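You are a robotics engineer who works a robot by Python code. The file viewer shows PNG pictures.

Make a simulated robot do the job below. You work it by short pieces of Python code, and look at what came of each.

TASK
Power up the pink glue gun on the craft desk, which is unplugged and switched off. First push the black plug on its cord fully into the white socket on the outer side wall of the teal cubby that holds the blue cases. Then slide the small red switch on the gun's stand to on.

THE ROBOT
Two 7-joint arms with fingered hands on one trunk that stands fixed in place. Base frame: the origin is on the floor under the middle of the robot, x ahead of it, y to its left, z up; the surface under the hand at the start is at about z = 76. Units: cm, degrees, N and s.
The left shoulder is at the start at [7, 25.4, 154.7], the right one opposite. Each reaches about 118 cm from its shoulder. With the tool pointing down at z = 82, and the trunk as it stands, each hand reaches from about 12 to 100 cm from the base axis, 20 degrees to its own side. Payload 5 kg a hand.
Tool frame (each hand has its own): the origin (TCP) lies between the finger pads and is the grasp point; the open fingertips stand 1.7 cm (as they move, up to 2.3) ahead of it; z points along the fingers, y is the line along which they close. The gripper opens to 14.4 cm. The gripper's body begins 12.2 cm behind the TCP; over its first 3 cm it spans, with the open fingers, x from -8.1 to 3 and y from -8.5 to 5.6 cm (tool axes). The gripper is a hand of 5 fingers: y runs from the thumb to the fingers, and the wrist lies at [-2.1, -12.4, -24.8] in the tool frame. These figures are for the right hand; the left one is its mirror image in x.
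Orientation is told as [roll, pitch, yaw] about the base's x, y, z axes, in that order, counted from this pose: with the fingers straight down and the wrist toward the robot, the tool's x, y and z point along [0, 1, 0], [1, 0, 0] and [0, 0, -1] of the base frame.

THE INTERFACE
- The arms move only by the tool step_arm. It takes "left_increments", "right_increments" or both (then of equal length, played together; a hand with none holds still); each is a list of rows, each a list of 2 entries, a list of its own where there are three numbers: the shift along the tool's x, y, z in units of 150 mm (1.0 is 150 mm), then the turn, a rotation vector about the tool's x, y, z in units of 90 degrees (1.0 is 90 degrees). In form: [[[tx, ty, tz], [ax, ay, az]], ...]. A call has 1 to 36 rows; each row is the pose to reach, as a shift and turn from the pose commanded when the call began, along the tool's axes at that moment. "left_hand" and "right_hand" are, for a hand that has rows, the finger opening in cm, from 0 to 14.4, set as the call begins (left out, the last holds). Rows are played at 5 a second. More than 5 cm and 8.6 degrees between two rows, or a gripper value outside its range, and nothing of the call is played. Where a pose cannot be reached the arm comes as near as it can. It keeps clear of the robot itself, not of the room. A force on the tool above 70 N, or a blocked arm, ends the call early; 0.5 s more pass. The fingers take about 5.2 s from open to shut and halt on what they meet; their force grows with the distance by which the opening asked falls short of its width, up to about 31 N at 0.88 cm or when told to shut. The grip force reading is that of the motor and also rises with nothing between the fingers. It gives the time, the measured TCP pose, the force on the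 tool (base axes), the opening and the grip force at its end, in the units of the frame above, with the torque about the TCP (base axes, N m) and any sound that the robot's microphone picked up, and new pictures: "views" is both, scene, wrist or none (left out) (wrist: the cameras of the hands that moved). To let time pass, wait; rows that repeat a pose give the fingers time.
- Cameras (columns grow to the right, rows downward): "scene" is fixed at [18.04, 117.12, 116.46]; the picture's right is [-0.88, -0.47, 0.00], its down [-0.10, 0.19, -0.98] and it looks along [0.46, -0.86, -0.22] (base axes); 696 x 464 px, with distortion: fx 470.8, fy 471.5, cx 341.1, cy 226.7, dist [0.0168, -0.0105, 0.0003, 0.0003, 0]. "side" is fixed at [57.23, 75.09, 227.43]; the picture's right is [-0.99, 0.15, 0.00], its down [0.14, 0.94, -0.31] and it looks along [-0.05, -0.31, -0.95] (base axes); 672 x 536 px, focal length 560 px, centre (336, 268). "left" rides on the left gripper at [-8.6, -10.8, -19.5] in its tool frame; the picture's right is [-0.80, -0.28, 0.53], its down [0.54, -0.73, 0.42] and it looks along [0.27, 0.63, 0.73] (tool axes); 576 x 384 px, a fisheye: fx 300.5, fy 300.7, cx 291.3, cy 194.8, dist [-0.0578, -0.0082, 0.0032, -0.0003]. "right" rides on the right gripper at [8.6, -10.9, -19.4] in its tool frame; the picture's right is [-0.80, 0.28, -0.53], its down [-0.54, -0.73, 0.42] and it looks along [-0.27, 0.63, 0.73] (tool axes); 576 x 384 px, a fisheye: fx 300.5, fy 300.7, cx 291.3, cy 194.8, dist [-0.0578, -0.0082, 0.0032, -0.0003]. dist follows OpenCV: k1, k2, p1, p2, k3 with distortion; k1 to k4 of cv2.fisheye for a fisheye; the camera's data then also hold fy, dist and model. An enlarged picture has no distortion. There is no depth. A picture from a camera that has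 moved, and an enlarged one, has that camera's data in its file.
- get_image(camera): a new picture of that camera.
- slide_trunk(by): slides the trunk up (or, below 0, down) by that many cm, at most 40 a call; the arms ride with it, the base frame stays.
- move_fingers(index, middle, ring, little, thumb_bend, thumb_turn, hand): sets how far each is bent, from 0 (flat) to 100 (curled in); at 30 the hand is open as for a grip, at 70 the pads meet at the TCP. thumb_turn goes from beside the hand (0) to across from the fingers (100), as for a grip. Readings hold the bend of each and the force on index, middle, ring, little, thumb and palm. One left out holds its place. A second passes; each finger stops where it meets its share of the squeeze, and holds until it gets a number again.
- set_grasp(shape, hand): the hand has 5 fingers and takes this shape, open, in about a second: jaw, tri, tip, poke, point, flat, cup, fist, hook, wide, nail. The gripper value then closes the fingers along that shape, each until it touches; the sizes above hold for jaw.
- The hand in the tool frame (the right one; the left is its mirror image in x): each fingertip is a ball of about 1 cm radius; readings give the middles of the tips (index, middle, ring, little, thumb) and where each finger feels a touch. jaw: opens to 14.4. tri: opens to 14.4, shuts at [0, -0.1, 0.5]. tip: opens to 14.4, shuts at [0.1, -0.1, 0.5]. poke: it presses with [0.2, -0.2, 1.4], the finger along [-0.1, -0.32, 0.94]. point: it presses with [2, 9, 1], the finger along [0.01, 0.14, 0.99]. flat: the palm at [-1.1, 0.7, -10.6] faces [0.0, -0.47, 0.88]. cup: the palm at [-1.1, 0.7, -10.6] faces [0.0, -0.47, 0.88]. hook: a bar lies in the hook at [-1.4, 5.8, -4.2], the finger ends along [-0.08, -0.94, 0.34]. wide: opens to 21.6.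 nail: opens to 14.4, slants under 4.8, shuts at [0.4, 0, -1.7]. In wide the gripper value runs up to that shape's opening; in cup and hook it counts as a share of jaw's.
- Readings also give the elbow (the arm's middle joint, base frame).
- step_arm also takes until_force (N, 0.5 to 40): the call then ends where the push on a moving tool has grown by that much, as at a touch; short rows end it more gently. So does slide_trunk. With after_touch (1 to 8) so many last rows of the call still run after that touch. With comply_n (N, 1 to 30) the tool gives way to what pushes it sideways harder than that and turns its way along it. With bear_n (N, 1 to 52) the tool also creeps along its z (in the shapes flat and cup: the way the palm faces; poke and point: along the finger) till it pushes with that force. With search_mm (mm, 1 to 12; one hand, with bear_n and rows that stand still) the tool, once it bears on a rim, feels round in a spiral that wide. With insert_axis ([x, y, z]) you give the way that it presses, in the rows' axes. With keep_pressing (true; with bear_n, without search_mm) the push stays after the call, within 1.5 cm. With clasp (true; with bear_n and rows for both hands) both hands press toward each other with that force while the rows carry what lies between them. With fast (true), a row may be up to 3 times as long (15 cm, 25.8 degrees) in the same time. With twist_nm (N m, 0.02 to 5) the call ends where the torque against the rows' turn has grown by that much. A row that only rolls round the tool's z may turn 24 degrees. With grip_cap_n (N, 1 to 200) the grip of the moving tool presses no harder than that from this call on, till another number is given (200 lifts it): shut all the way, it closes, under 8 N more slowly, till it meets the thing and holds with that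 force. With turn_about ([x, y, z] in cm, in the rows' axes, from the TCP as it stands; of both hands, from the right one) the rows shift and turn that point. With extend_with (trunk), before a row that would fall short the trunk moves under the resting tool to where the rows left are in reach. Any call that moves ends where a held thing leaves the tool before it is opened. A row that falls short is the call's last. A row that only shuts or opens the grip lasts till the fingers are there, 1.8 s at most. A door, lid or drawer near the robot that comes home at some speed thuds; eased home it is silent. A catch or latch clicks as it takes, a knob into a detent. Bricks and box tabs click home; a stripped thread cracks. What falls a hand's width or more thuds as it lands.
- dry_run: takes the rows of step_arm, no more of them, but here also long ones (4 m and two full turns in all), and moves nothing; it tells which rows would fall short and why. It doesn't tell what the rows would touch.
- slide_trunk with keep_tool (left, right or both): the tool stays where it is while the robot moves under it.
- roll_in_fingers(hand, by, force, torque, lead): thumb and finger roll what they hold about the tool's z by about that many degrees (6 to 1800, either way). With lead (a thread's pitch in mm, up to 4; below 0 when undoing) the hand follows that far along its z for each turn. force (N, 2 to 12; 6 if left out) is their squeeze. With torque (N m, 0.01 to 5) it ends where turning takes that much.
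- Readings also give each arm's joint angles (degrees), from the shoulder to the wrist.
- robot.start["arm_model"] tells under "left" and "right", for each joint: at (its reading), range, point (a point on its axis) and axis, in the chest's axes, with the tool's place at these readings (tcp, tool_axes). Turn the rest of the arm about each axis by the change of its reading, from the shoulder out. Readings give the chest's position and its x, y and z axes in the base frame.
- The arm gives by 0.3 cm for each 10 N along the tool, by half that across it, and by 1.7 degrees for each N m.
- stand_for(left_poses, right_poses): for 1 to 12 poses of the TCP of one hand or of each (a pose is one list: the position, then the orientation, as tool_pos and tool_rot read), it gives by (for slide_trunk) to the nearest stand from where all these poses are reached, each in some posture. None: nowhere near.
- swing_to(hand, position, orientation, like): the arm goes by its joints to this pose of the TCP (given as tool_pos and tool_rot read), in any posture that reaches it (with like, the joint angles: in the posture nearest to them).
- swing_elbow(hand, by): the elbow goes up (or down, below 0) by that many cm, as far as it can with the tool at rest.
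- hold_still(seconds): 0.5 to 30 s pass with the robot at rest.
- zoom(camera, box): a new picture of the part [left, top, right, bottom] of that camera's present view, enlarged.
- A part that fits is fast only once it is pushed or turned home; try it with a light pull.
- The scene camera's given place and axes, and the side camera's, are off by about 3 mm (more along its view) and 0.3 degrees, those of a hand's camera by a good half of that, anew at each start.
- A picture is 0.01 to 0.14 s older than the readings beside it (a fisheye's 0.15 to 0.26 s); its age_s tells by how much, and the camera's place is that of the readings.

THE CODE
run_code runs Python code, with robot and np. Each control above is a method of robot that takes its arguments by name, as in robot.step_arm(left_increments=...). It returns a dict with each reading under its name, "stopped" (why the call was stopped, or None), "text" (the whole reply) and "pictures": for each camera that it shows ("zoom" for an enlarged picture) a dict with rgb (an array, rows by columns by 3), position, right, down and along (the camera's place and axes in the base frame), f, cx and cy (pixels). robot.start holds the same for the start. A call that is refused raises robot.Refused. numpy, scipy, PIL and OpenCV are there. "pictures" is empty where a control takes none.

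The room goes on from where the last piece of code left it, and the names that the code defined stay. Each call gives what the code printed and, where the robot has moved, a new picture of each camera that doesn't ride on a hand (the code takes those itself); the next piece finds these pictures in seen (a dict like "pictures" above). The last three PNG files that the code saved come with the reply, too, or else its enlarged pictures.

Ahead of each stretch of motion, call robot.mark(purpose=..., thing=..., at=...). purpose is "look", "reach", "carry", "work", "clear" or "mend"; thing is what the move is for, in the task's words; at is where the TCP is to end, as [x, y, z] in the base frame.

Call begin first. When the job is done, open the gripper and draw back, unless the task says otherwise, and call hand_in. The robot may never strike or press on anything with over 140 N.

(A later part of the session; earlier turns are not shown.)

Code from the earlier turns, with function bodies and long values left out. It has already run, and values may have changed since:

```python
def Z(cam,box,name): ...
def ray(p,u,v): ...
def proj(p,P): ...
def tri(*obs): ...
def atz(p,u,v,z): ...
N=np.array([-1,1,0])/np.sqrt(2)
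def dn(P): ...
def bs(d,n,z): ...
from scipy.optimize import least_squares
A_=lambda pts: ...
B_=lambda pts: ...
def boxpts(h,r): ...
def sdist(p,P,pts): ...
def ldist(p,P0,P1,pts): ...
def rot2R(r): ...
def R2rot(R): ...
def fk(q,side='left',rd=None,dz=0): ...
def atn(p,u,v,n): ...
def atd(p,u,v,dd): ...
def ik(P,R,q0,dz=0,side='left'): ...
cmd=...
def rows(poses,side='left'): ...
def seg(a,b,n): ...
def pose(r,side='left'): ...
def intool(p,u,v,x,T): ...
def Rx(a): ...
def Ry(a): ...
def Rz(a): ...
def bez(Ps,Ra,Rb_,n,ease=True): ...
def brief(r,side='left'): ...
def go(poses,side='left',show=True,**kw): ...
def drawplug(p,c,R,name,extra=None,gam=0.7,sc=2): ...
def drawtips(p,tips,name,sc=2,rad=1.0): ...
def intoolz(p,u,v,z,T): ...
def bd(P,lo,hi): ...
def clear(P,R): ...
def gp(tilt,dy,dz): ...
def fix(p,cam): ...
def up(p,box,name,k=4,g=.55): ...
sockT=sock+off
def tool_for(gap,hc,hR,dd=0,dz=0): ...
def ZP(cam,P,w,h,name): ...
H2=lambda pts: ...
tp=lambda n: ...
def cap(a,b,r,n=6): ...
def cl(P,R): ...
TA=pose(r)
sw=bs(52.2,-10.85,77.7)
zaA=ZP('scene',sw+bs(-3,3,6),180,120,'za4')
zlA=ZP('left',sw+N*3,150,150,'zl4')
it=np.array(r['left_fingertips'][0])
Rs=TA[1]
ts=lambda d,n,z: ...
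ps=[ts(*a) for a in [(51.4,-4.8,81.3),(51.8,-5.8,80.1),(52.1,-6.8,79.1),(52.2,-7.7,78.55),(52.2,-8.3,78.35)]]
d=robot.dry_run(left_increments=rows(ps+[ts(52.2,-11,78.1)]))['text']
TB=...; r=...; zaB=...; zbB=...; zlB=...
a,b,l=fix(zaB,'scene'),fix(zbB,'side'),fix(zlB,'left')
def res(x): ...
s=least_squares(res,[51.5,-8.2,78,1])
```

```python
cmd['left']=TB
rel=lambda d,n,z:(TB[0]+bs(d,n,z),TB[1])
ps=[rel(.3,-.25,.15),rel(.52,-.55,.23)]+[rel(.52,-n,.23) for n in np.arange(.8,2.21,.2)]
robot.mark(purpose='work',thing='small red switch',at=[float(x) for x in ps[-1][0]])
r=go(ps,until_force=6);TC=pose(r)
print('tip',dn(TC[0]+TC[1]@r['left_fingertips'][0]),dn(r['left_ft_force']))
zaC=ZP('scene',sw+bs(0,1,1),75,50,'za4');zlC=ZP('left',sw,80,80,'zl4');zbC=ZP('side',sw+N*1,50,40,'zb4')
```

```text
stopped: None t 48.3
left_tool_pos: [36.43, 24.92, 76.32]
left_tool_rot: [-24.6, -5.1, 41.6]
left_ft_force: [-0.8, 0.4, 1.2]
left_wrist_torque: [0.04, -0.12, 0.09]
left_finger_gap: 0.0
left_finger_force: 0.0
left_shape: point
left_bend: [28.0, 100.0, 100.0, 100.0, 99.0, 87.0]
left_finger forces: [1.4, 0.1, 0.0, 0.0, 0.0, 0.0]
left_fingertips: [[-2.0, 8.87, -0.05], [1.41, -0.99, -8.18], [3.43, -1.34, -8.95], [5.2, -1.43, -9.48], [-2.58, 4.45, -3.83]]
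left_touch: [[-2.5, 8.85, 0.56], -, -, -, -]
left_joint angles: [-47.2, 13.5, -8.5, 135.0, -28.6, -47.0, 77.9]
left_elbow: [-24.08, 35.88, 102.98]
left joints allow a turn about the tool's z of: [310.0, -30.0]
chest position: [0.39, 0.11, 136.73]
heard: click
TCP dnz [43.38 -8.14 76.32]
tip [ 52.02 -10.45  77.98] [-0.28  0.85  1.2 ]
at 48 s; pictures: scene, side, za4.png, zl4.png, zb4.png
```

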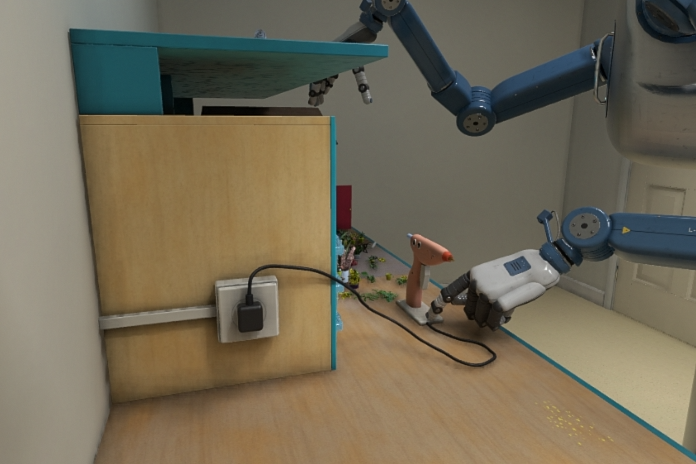

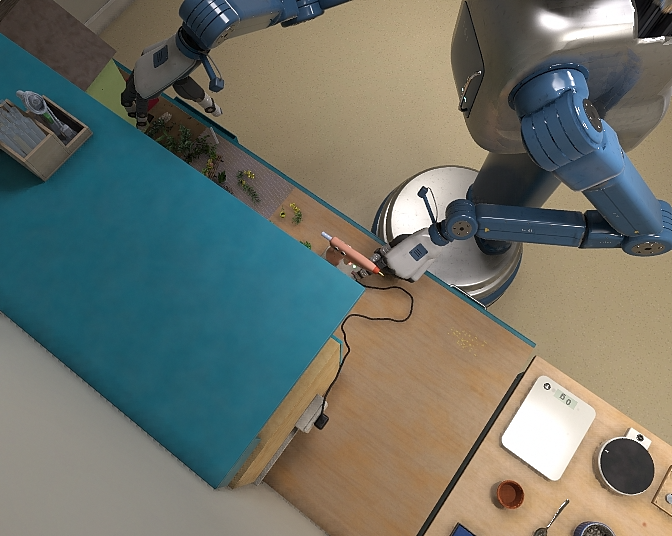

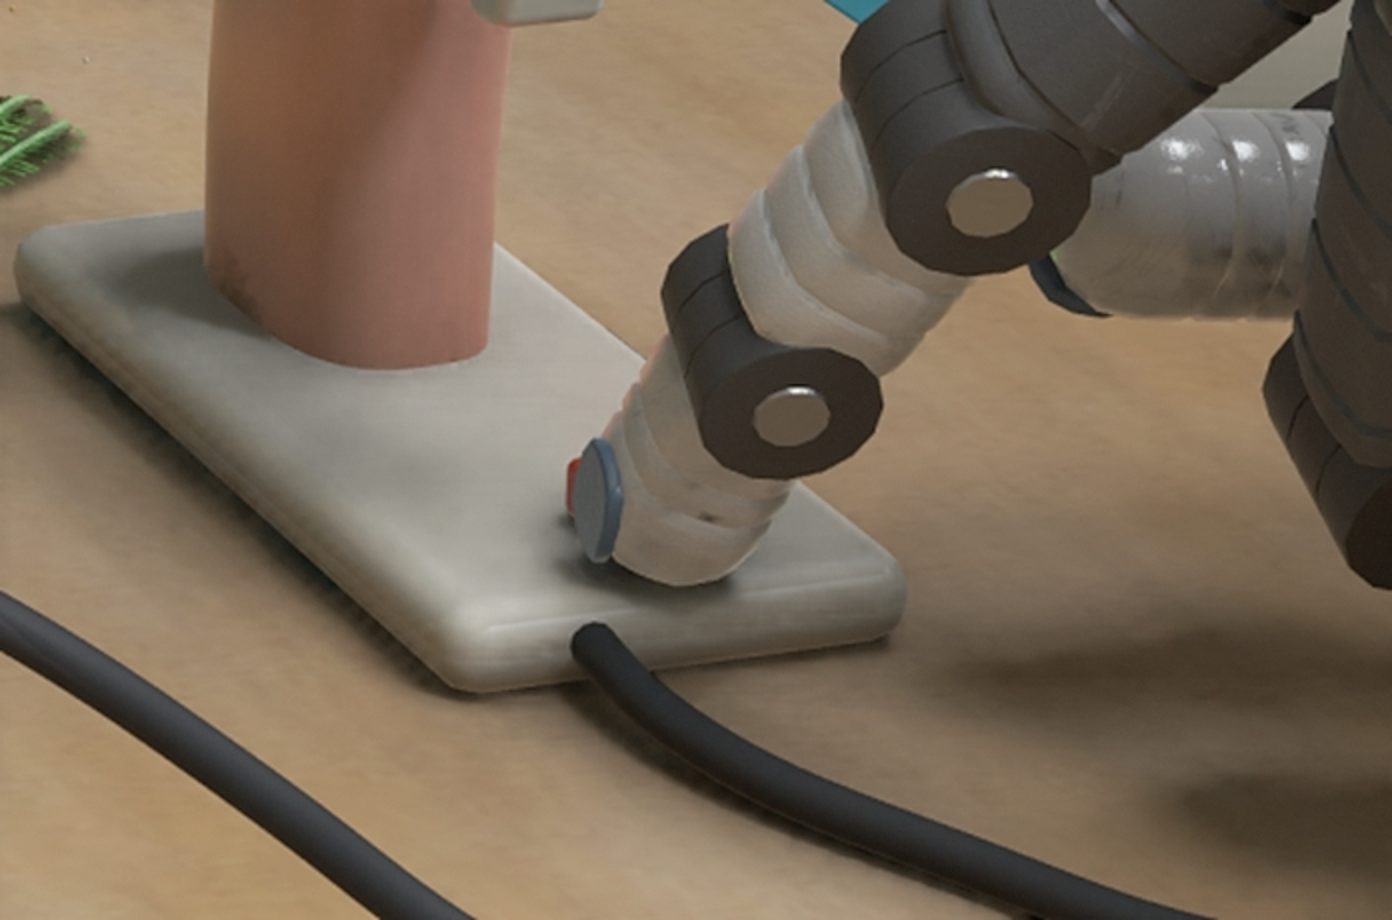

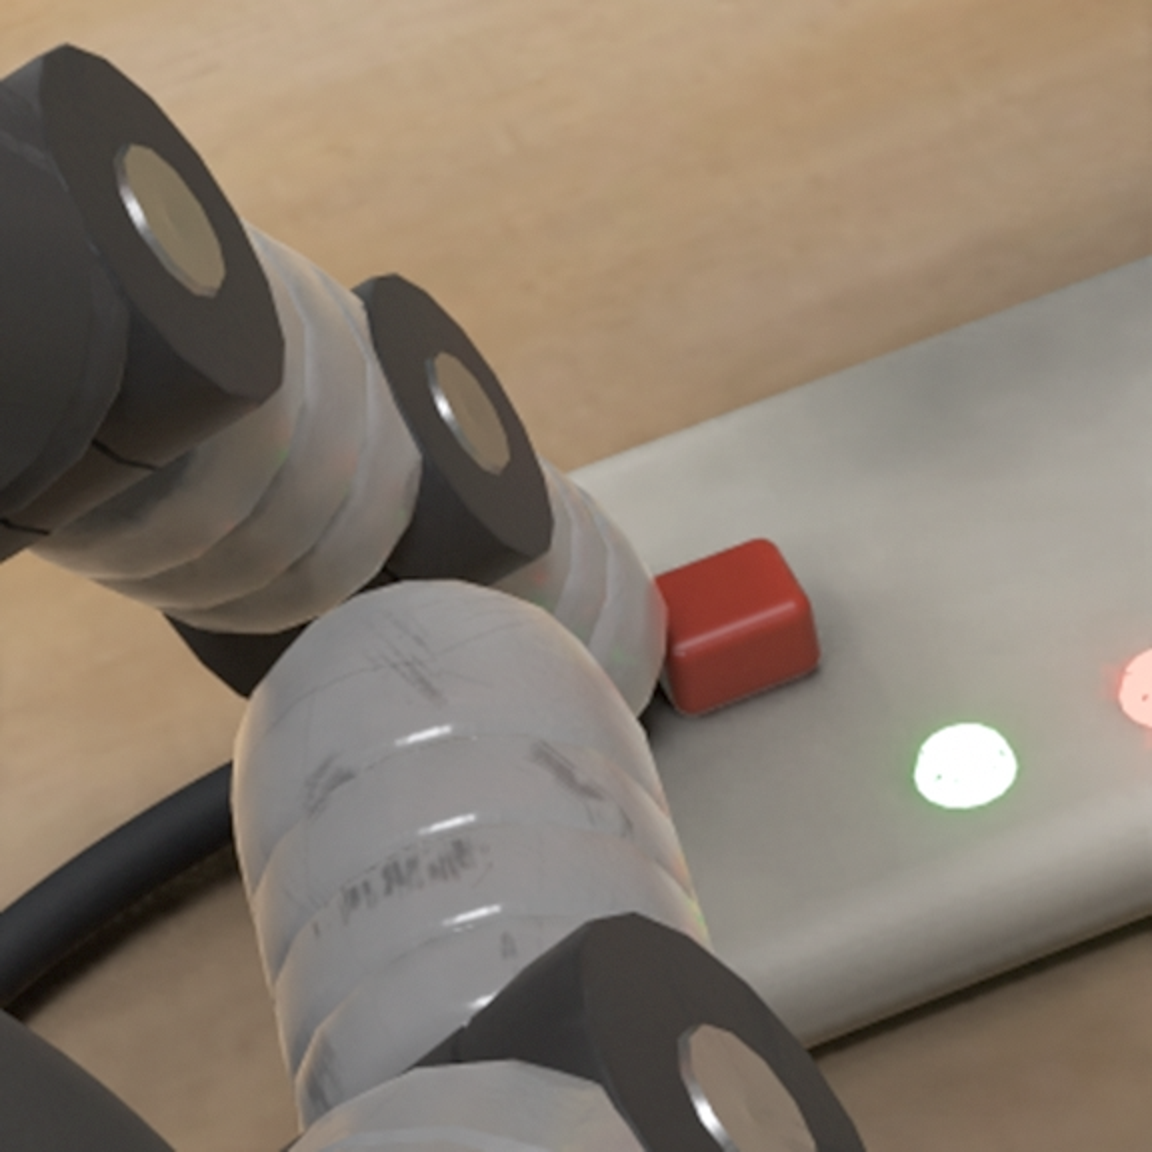

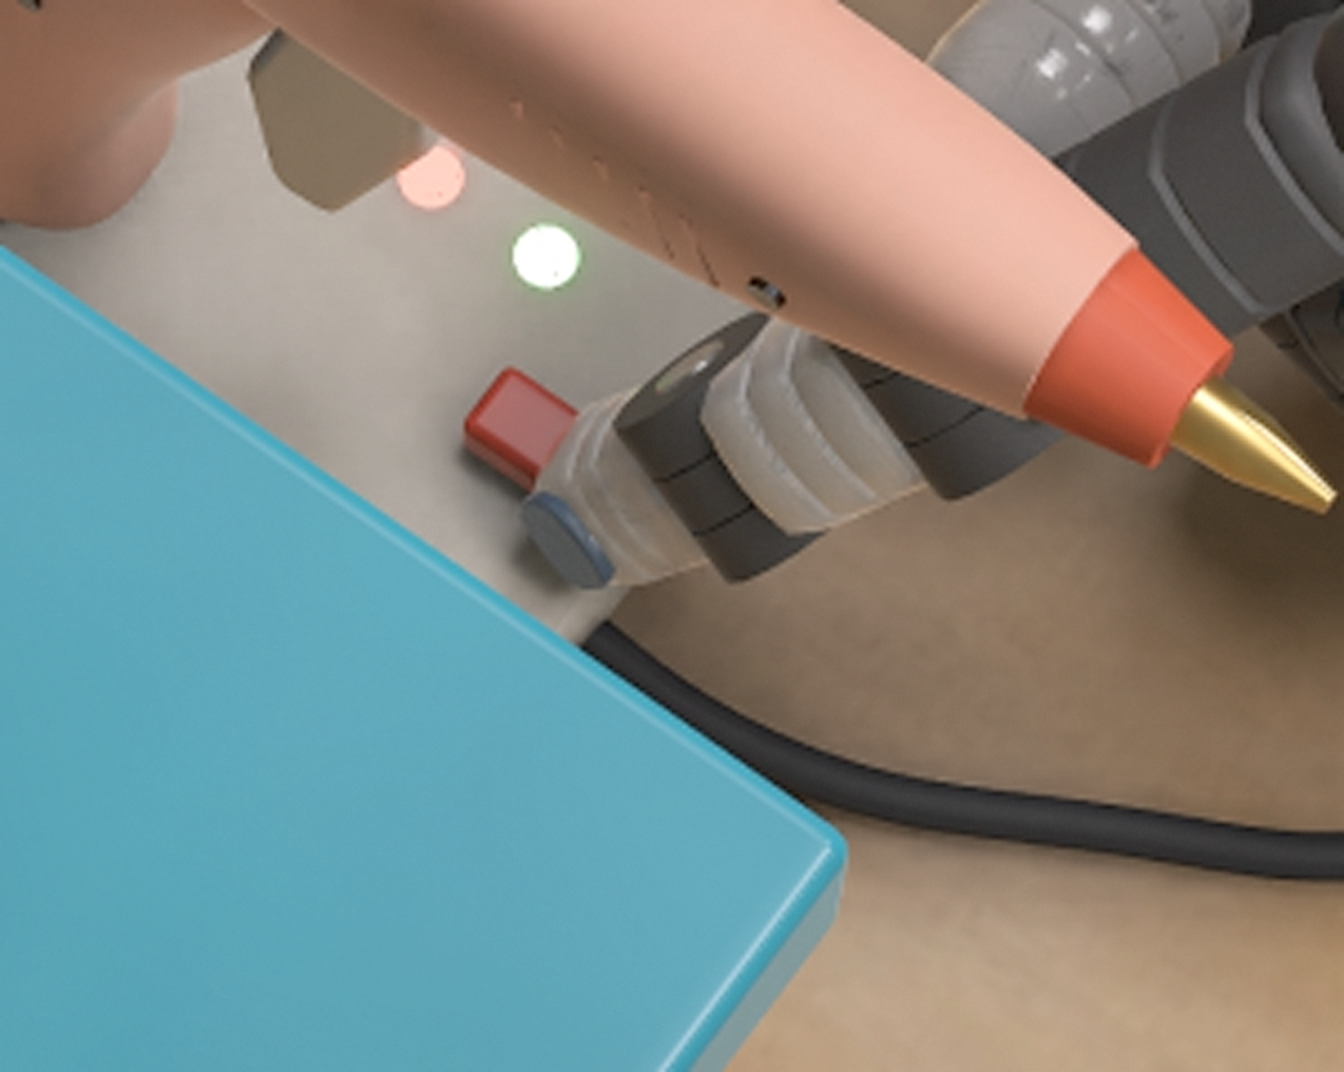

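```python
cmd['left']=TC;P0=TC[0]
Re_=rot2R([-12,-3,22]);Pe_=bs(52,20,92)
ps=bez([P0,P0+bs(-.5,12,4),Pe_+bs(-6,-7,-6),Pe_],TC[1],Re_,12)
print(np.min([cl(P,R) for P,R in ps],0))
d=robot.dry_run(left_increments=rows(ps))['text'];print(d)
if 'short' not in d:
    robot.mark(purpose='clear',thing='small red switch',at=[float(x) for x in Pe_])
    r=go(ps,show=False);print(r['stopped'],[l for l in r['text'].split('\n') if 'heard' in l])
    r=robot.set_grasp(shape='jaw',hand='left');print(r['text'])
    zaD=ZP('scene',sw+bs(0,1,1),75,50,'za4');zbD=ZP('side',sw+N*1,50,40,'zl4');zbE=ZP('side',sockT+N*3,60,48,'zb4')
```

```text
[2.44 3.28 8.41]
left hand would fall short: row 6, 7, 8, 9, 10, 11, 12 (row 6: joint 1, 4 at its end (1 is at the shoulder); short by 2.5 cm and 2.0 degrees; the last pose is in reach with the trunk moved by 5.0 cm; with extend_with the robot looks for a place from which the rows are in reach)
left fingertips at the last pose, as now bent (base frame): [[31.8, 52.3, 93.1], [20.3, 53.2, 99.9], [19.1, 55.1, 100.1], [18.5, 56.7, 100.3], [27.3, 50.9, 96.8]]
at 48 s; pictures: scene, side
```

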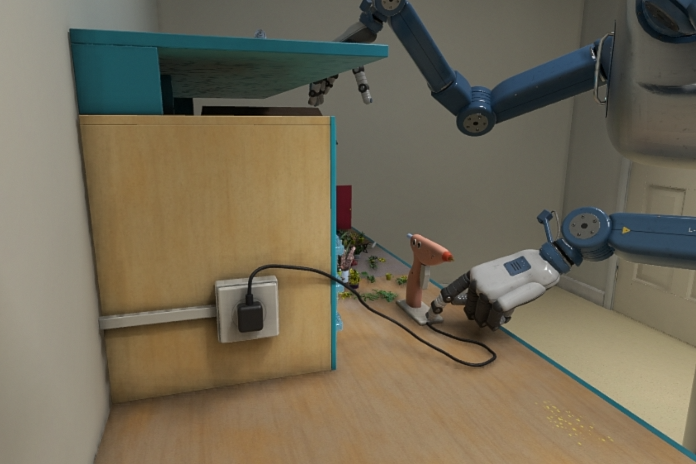

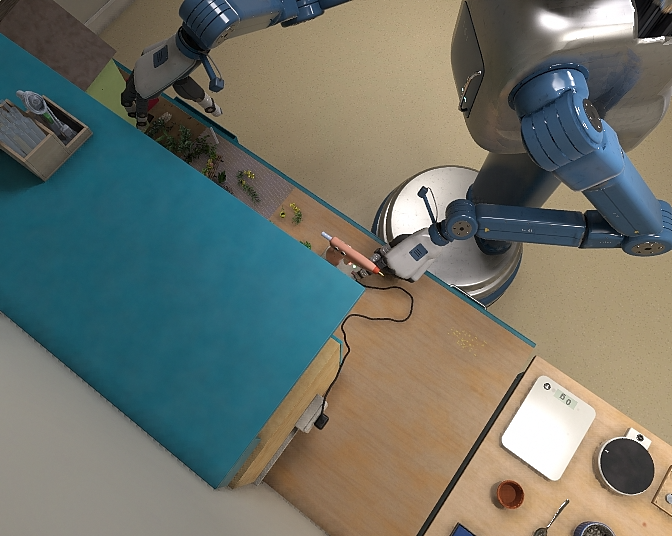

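```python
Re_=rot2R([-45,-5,42]);Pe_=bs(55,20,87)
ps=bez([P0,P0+bs(0,12,3),Pe_+bs(-6,-6,-3),Pe_],TC[1],Re_,12)
print(np.min([cl(P,R) for P,R in ps],0));print(np.array([dn(P+R@[-2,8.87,-.05]) for P,R in ps]))
d=robot.dry_run(left_increments=rows(ps))['text'];print(d)
if 'short' not in d:
    robot.mark(purpose='clear',thing='small red switch',at=[float(x) for x in Pe_])
    r=go(ps,show=False);print(r['stopped'],[l for l in r['text'].split('\n') if 'heard' in l])
    r=robot.set_grasp(shape='jaw',hand='left');print(r['text'])
    zaD=ZP('scene',sw+bs(0,1,1),75,50,'za4');zbD=ZP('side',sw+N*1,50,40,'zl4');zbE=ZP('side',sockT+N*3,60,48,'zb4')
```

```text
[2.16 3.47 6.78]
[[52.05 -8.82 78.43]
 [52.21 -6.48 79.11]
 [52.61 -3.63 80.01]
 [53.29 -0.46 81.1 ]
 [54.29  2.84 82.32]
 [55.57  6.08 83.62]
 [57.06  9.12 84.92]
 [58.65 11.83 86.14]
 [60.22 14.12 87.22]
 [61.65 15.95 88.11]
 [62.82 17.3  88.78]
 [63.63 18.17 89.22]]
every row is in reach
left fingertips at the last pose, as now bent (base frame): [[32.4, 57.8, 89.4], [19.3, 57.1, 91.9], [17.8, 58.4, 90.9], [16.8, 59.6, 90.1], [27.2, 56.4, 92.1]]
None []
t: 52.4
left_tool_pos: [24.82, 53.06, 87.04]
left_tool_rot: [-44.9, -5.2, 41.4]
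left_ft_force: [1.0, 0.0, 0.3]
left_wrist_torque: [0.01, 0.0, -0.01]
left_finger_gap: 13.04
left_finger_force: 0.1
left_shape: jaw
left_bend: [31.0, 36.0, 35.0, 41.0, 33.0, 98.0]
left_finger forces: [0.0, 0.0, 0.0, 0.1, 0.0, 0.0]
left_fingertips: [[-0.88, 8.19, 0.41], [1.71, 7.14, 0.67], [3.97, 7.34, 0.2], [6.18, 6.67, -2.05], [-0.18, -7.71, 0.52]]
left_joint angles: [-64.2, 9.0, 45.3, 125.1, 97.9, -31.8, -9.4]
left_elbow: [-33.23, 35.26, 114.53]
right_tool_pos: [80.82, 1.3, 122.36]
right_tool_rot: [-0.1, 0.1, 0.1]
right_ft_force: [0.6, 0.3, -0.1]
right_wrist_torque: [0.0, 0.01, 0.0]
right_finger_gap: 14.39
right_finger_force: 0.0
right_shape: jaw
right_bend: [30.0, 30.0, 30.0, 30.0, 30.0, 97.0]
right_finger forces: [0.0, 0.0, 0.0, 0.0, 0.0, 0.0]
right_fingertips: [[0.95, 8.06, 0.49], [-1.63, 8.17, 0.62], [-3.91, 8.2, 0.04], [-6.11, 8.01, -2.63], [-0.09, -8.19, 0.2]]
right_joint angles: [65.4, 7.6, -41.4, 94.1, 25.3, -110.0, 44.8]
right_elbow: [50.61, -29.37, 119.5]
trunk travel left (down, up): [-46.4, 47.6]
chest position: [0.34, 0.15, 136.54]
chest axes: [[1.0, 0.0, -0.0027], [0.0, 1.0, -0.0017], [0.0027, 0.0017, 1.0]]
at 53 s; pictures: scene, side, za4.png, zl4.png, zb4.png
```

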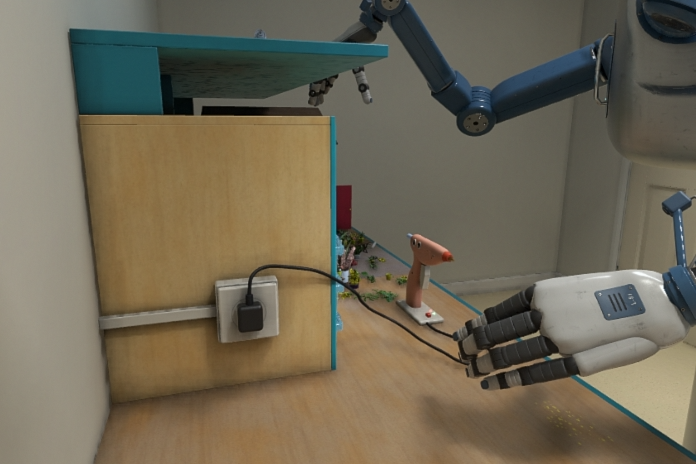

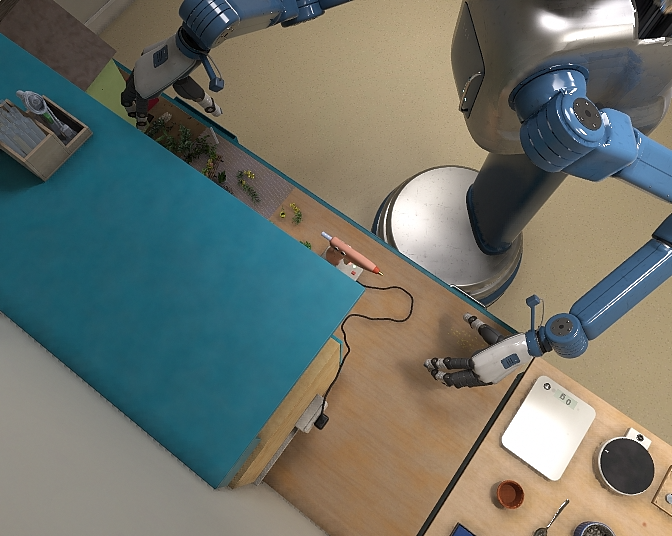

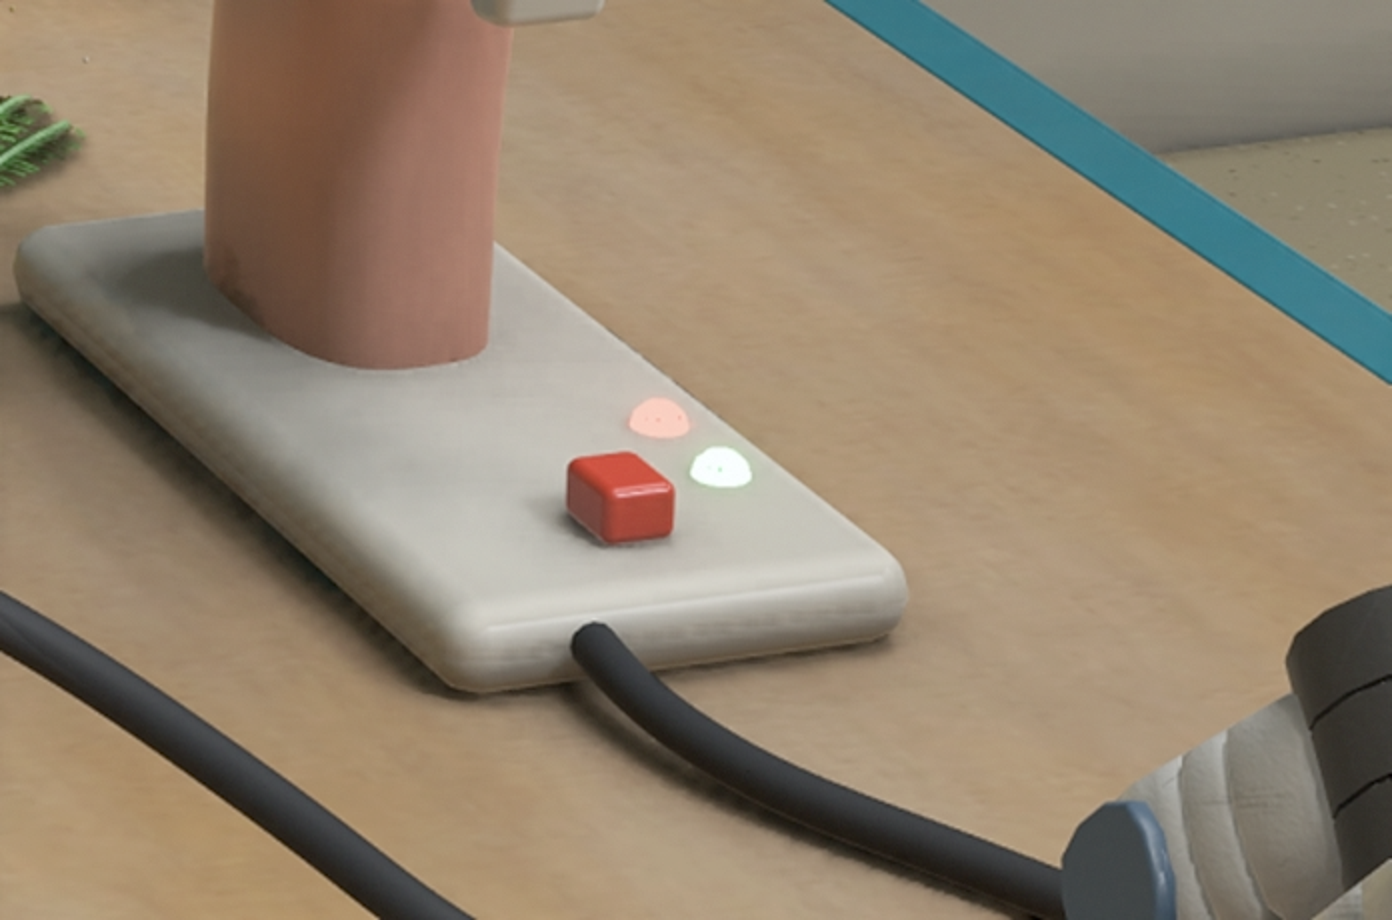

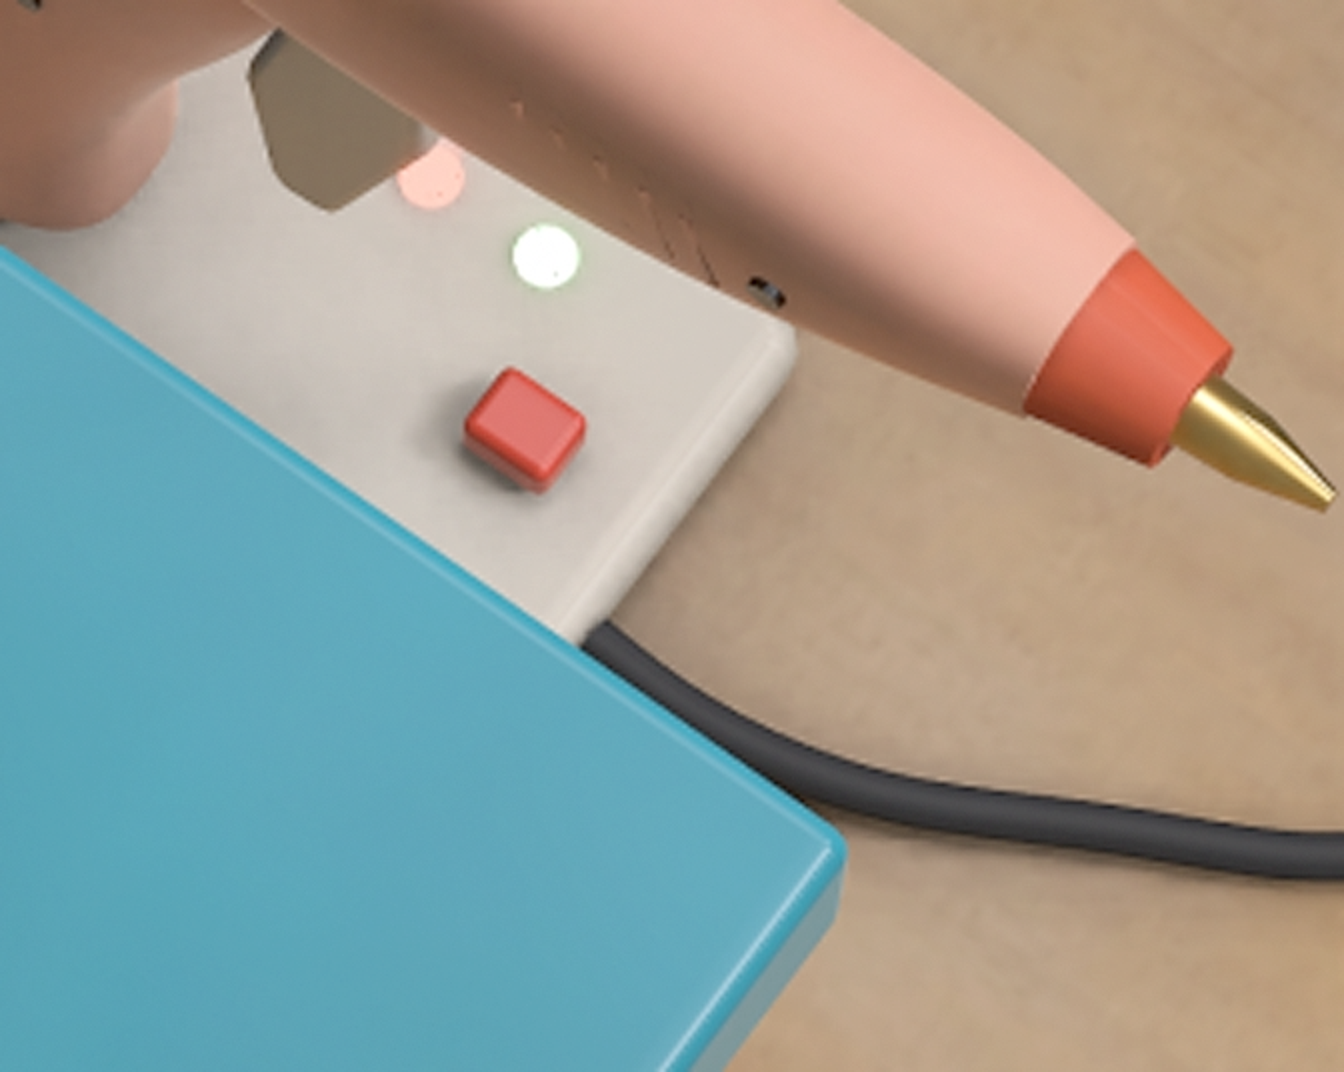

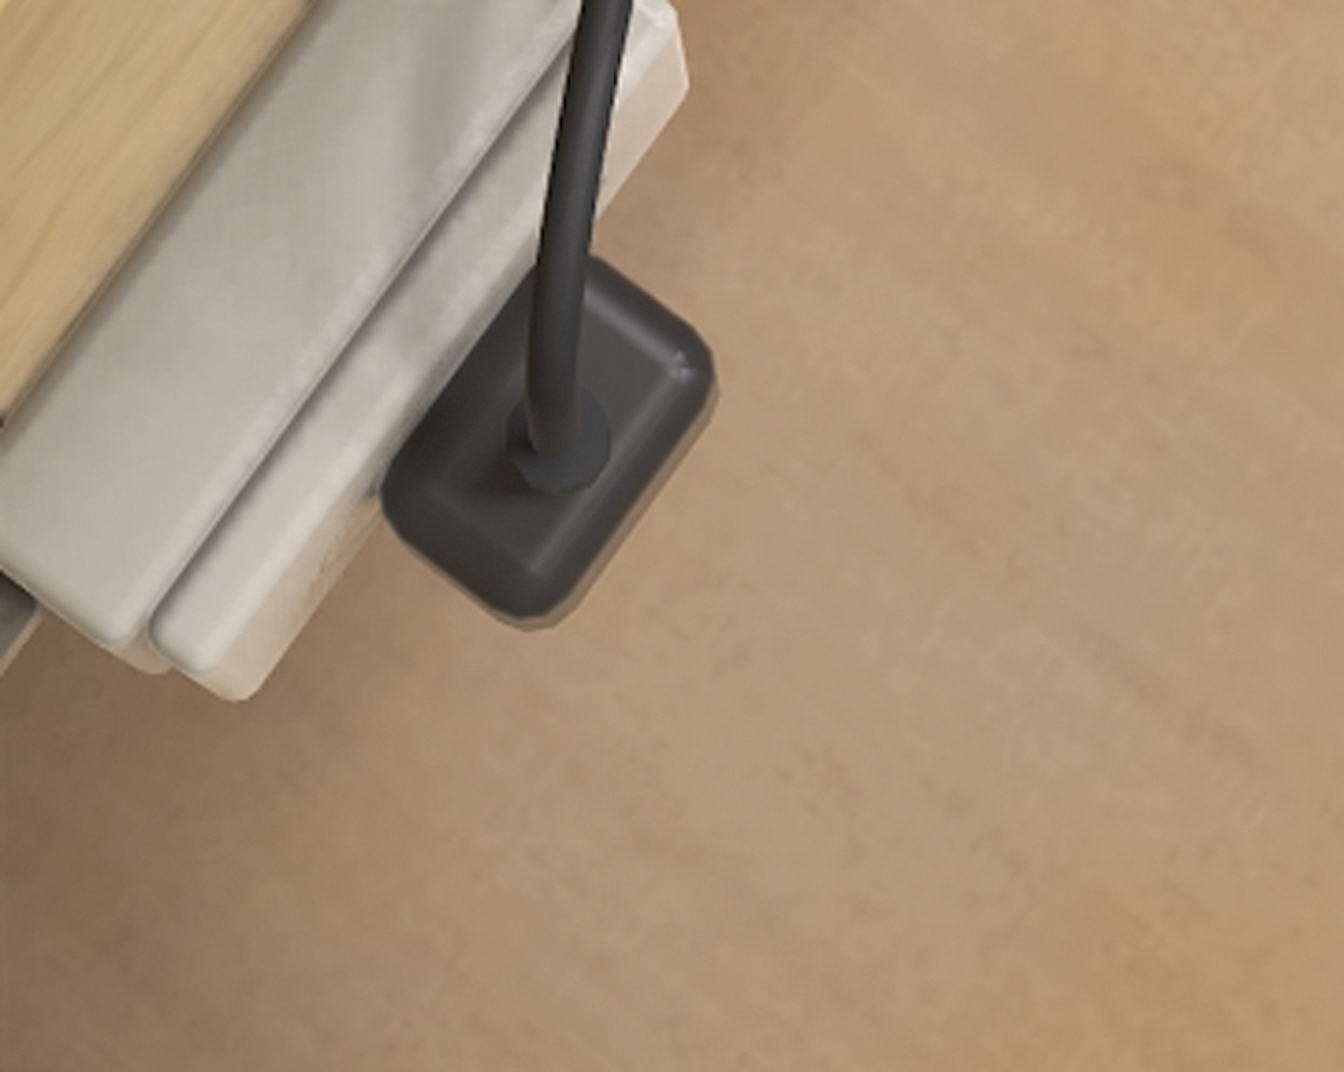

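Request:
hand_in()

```text
Handed in.
```

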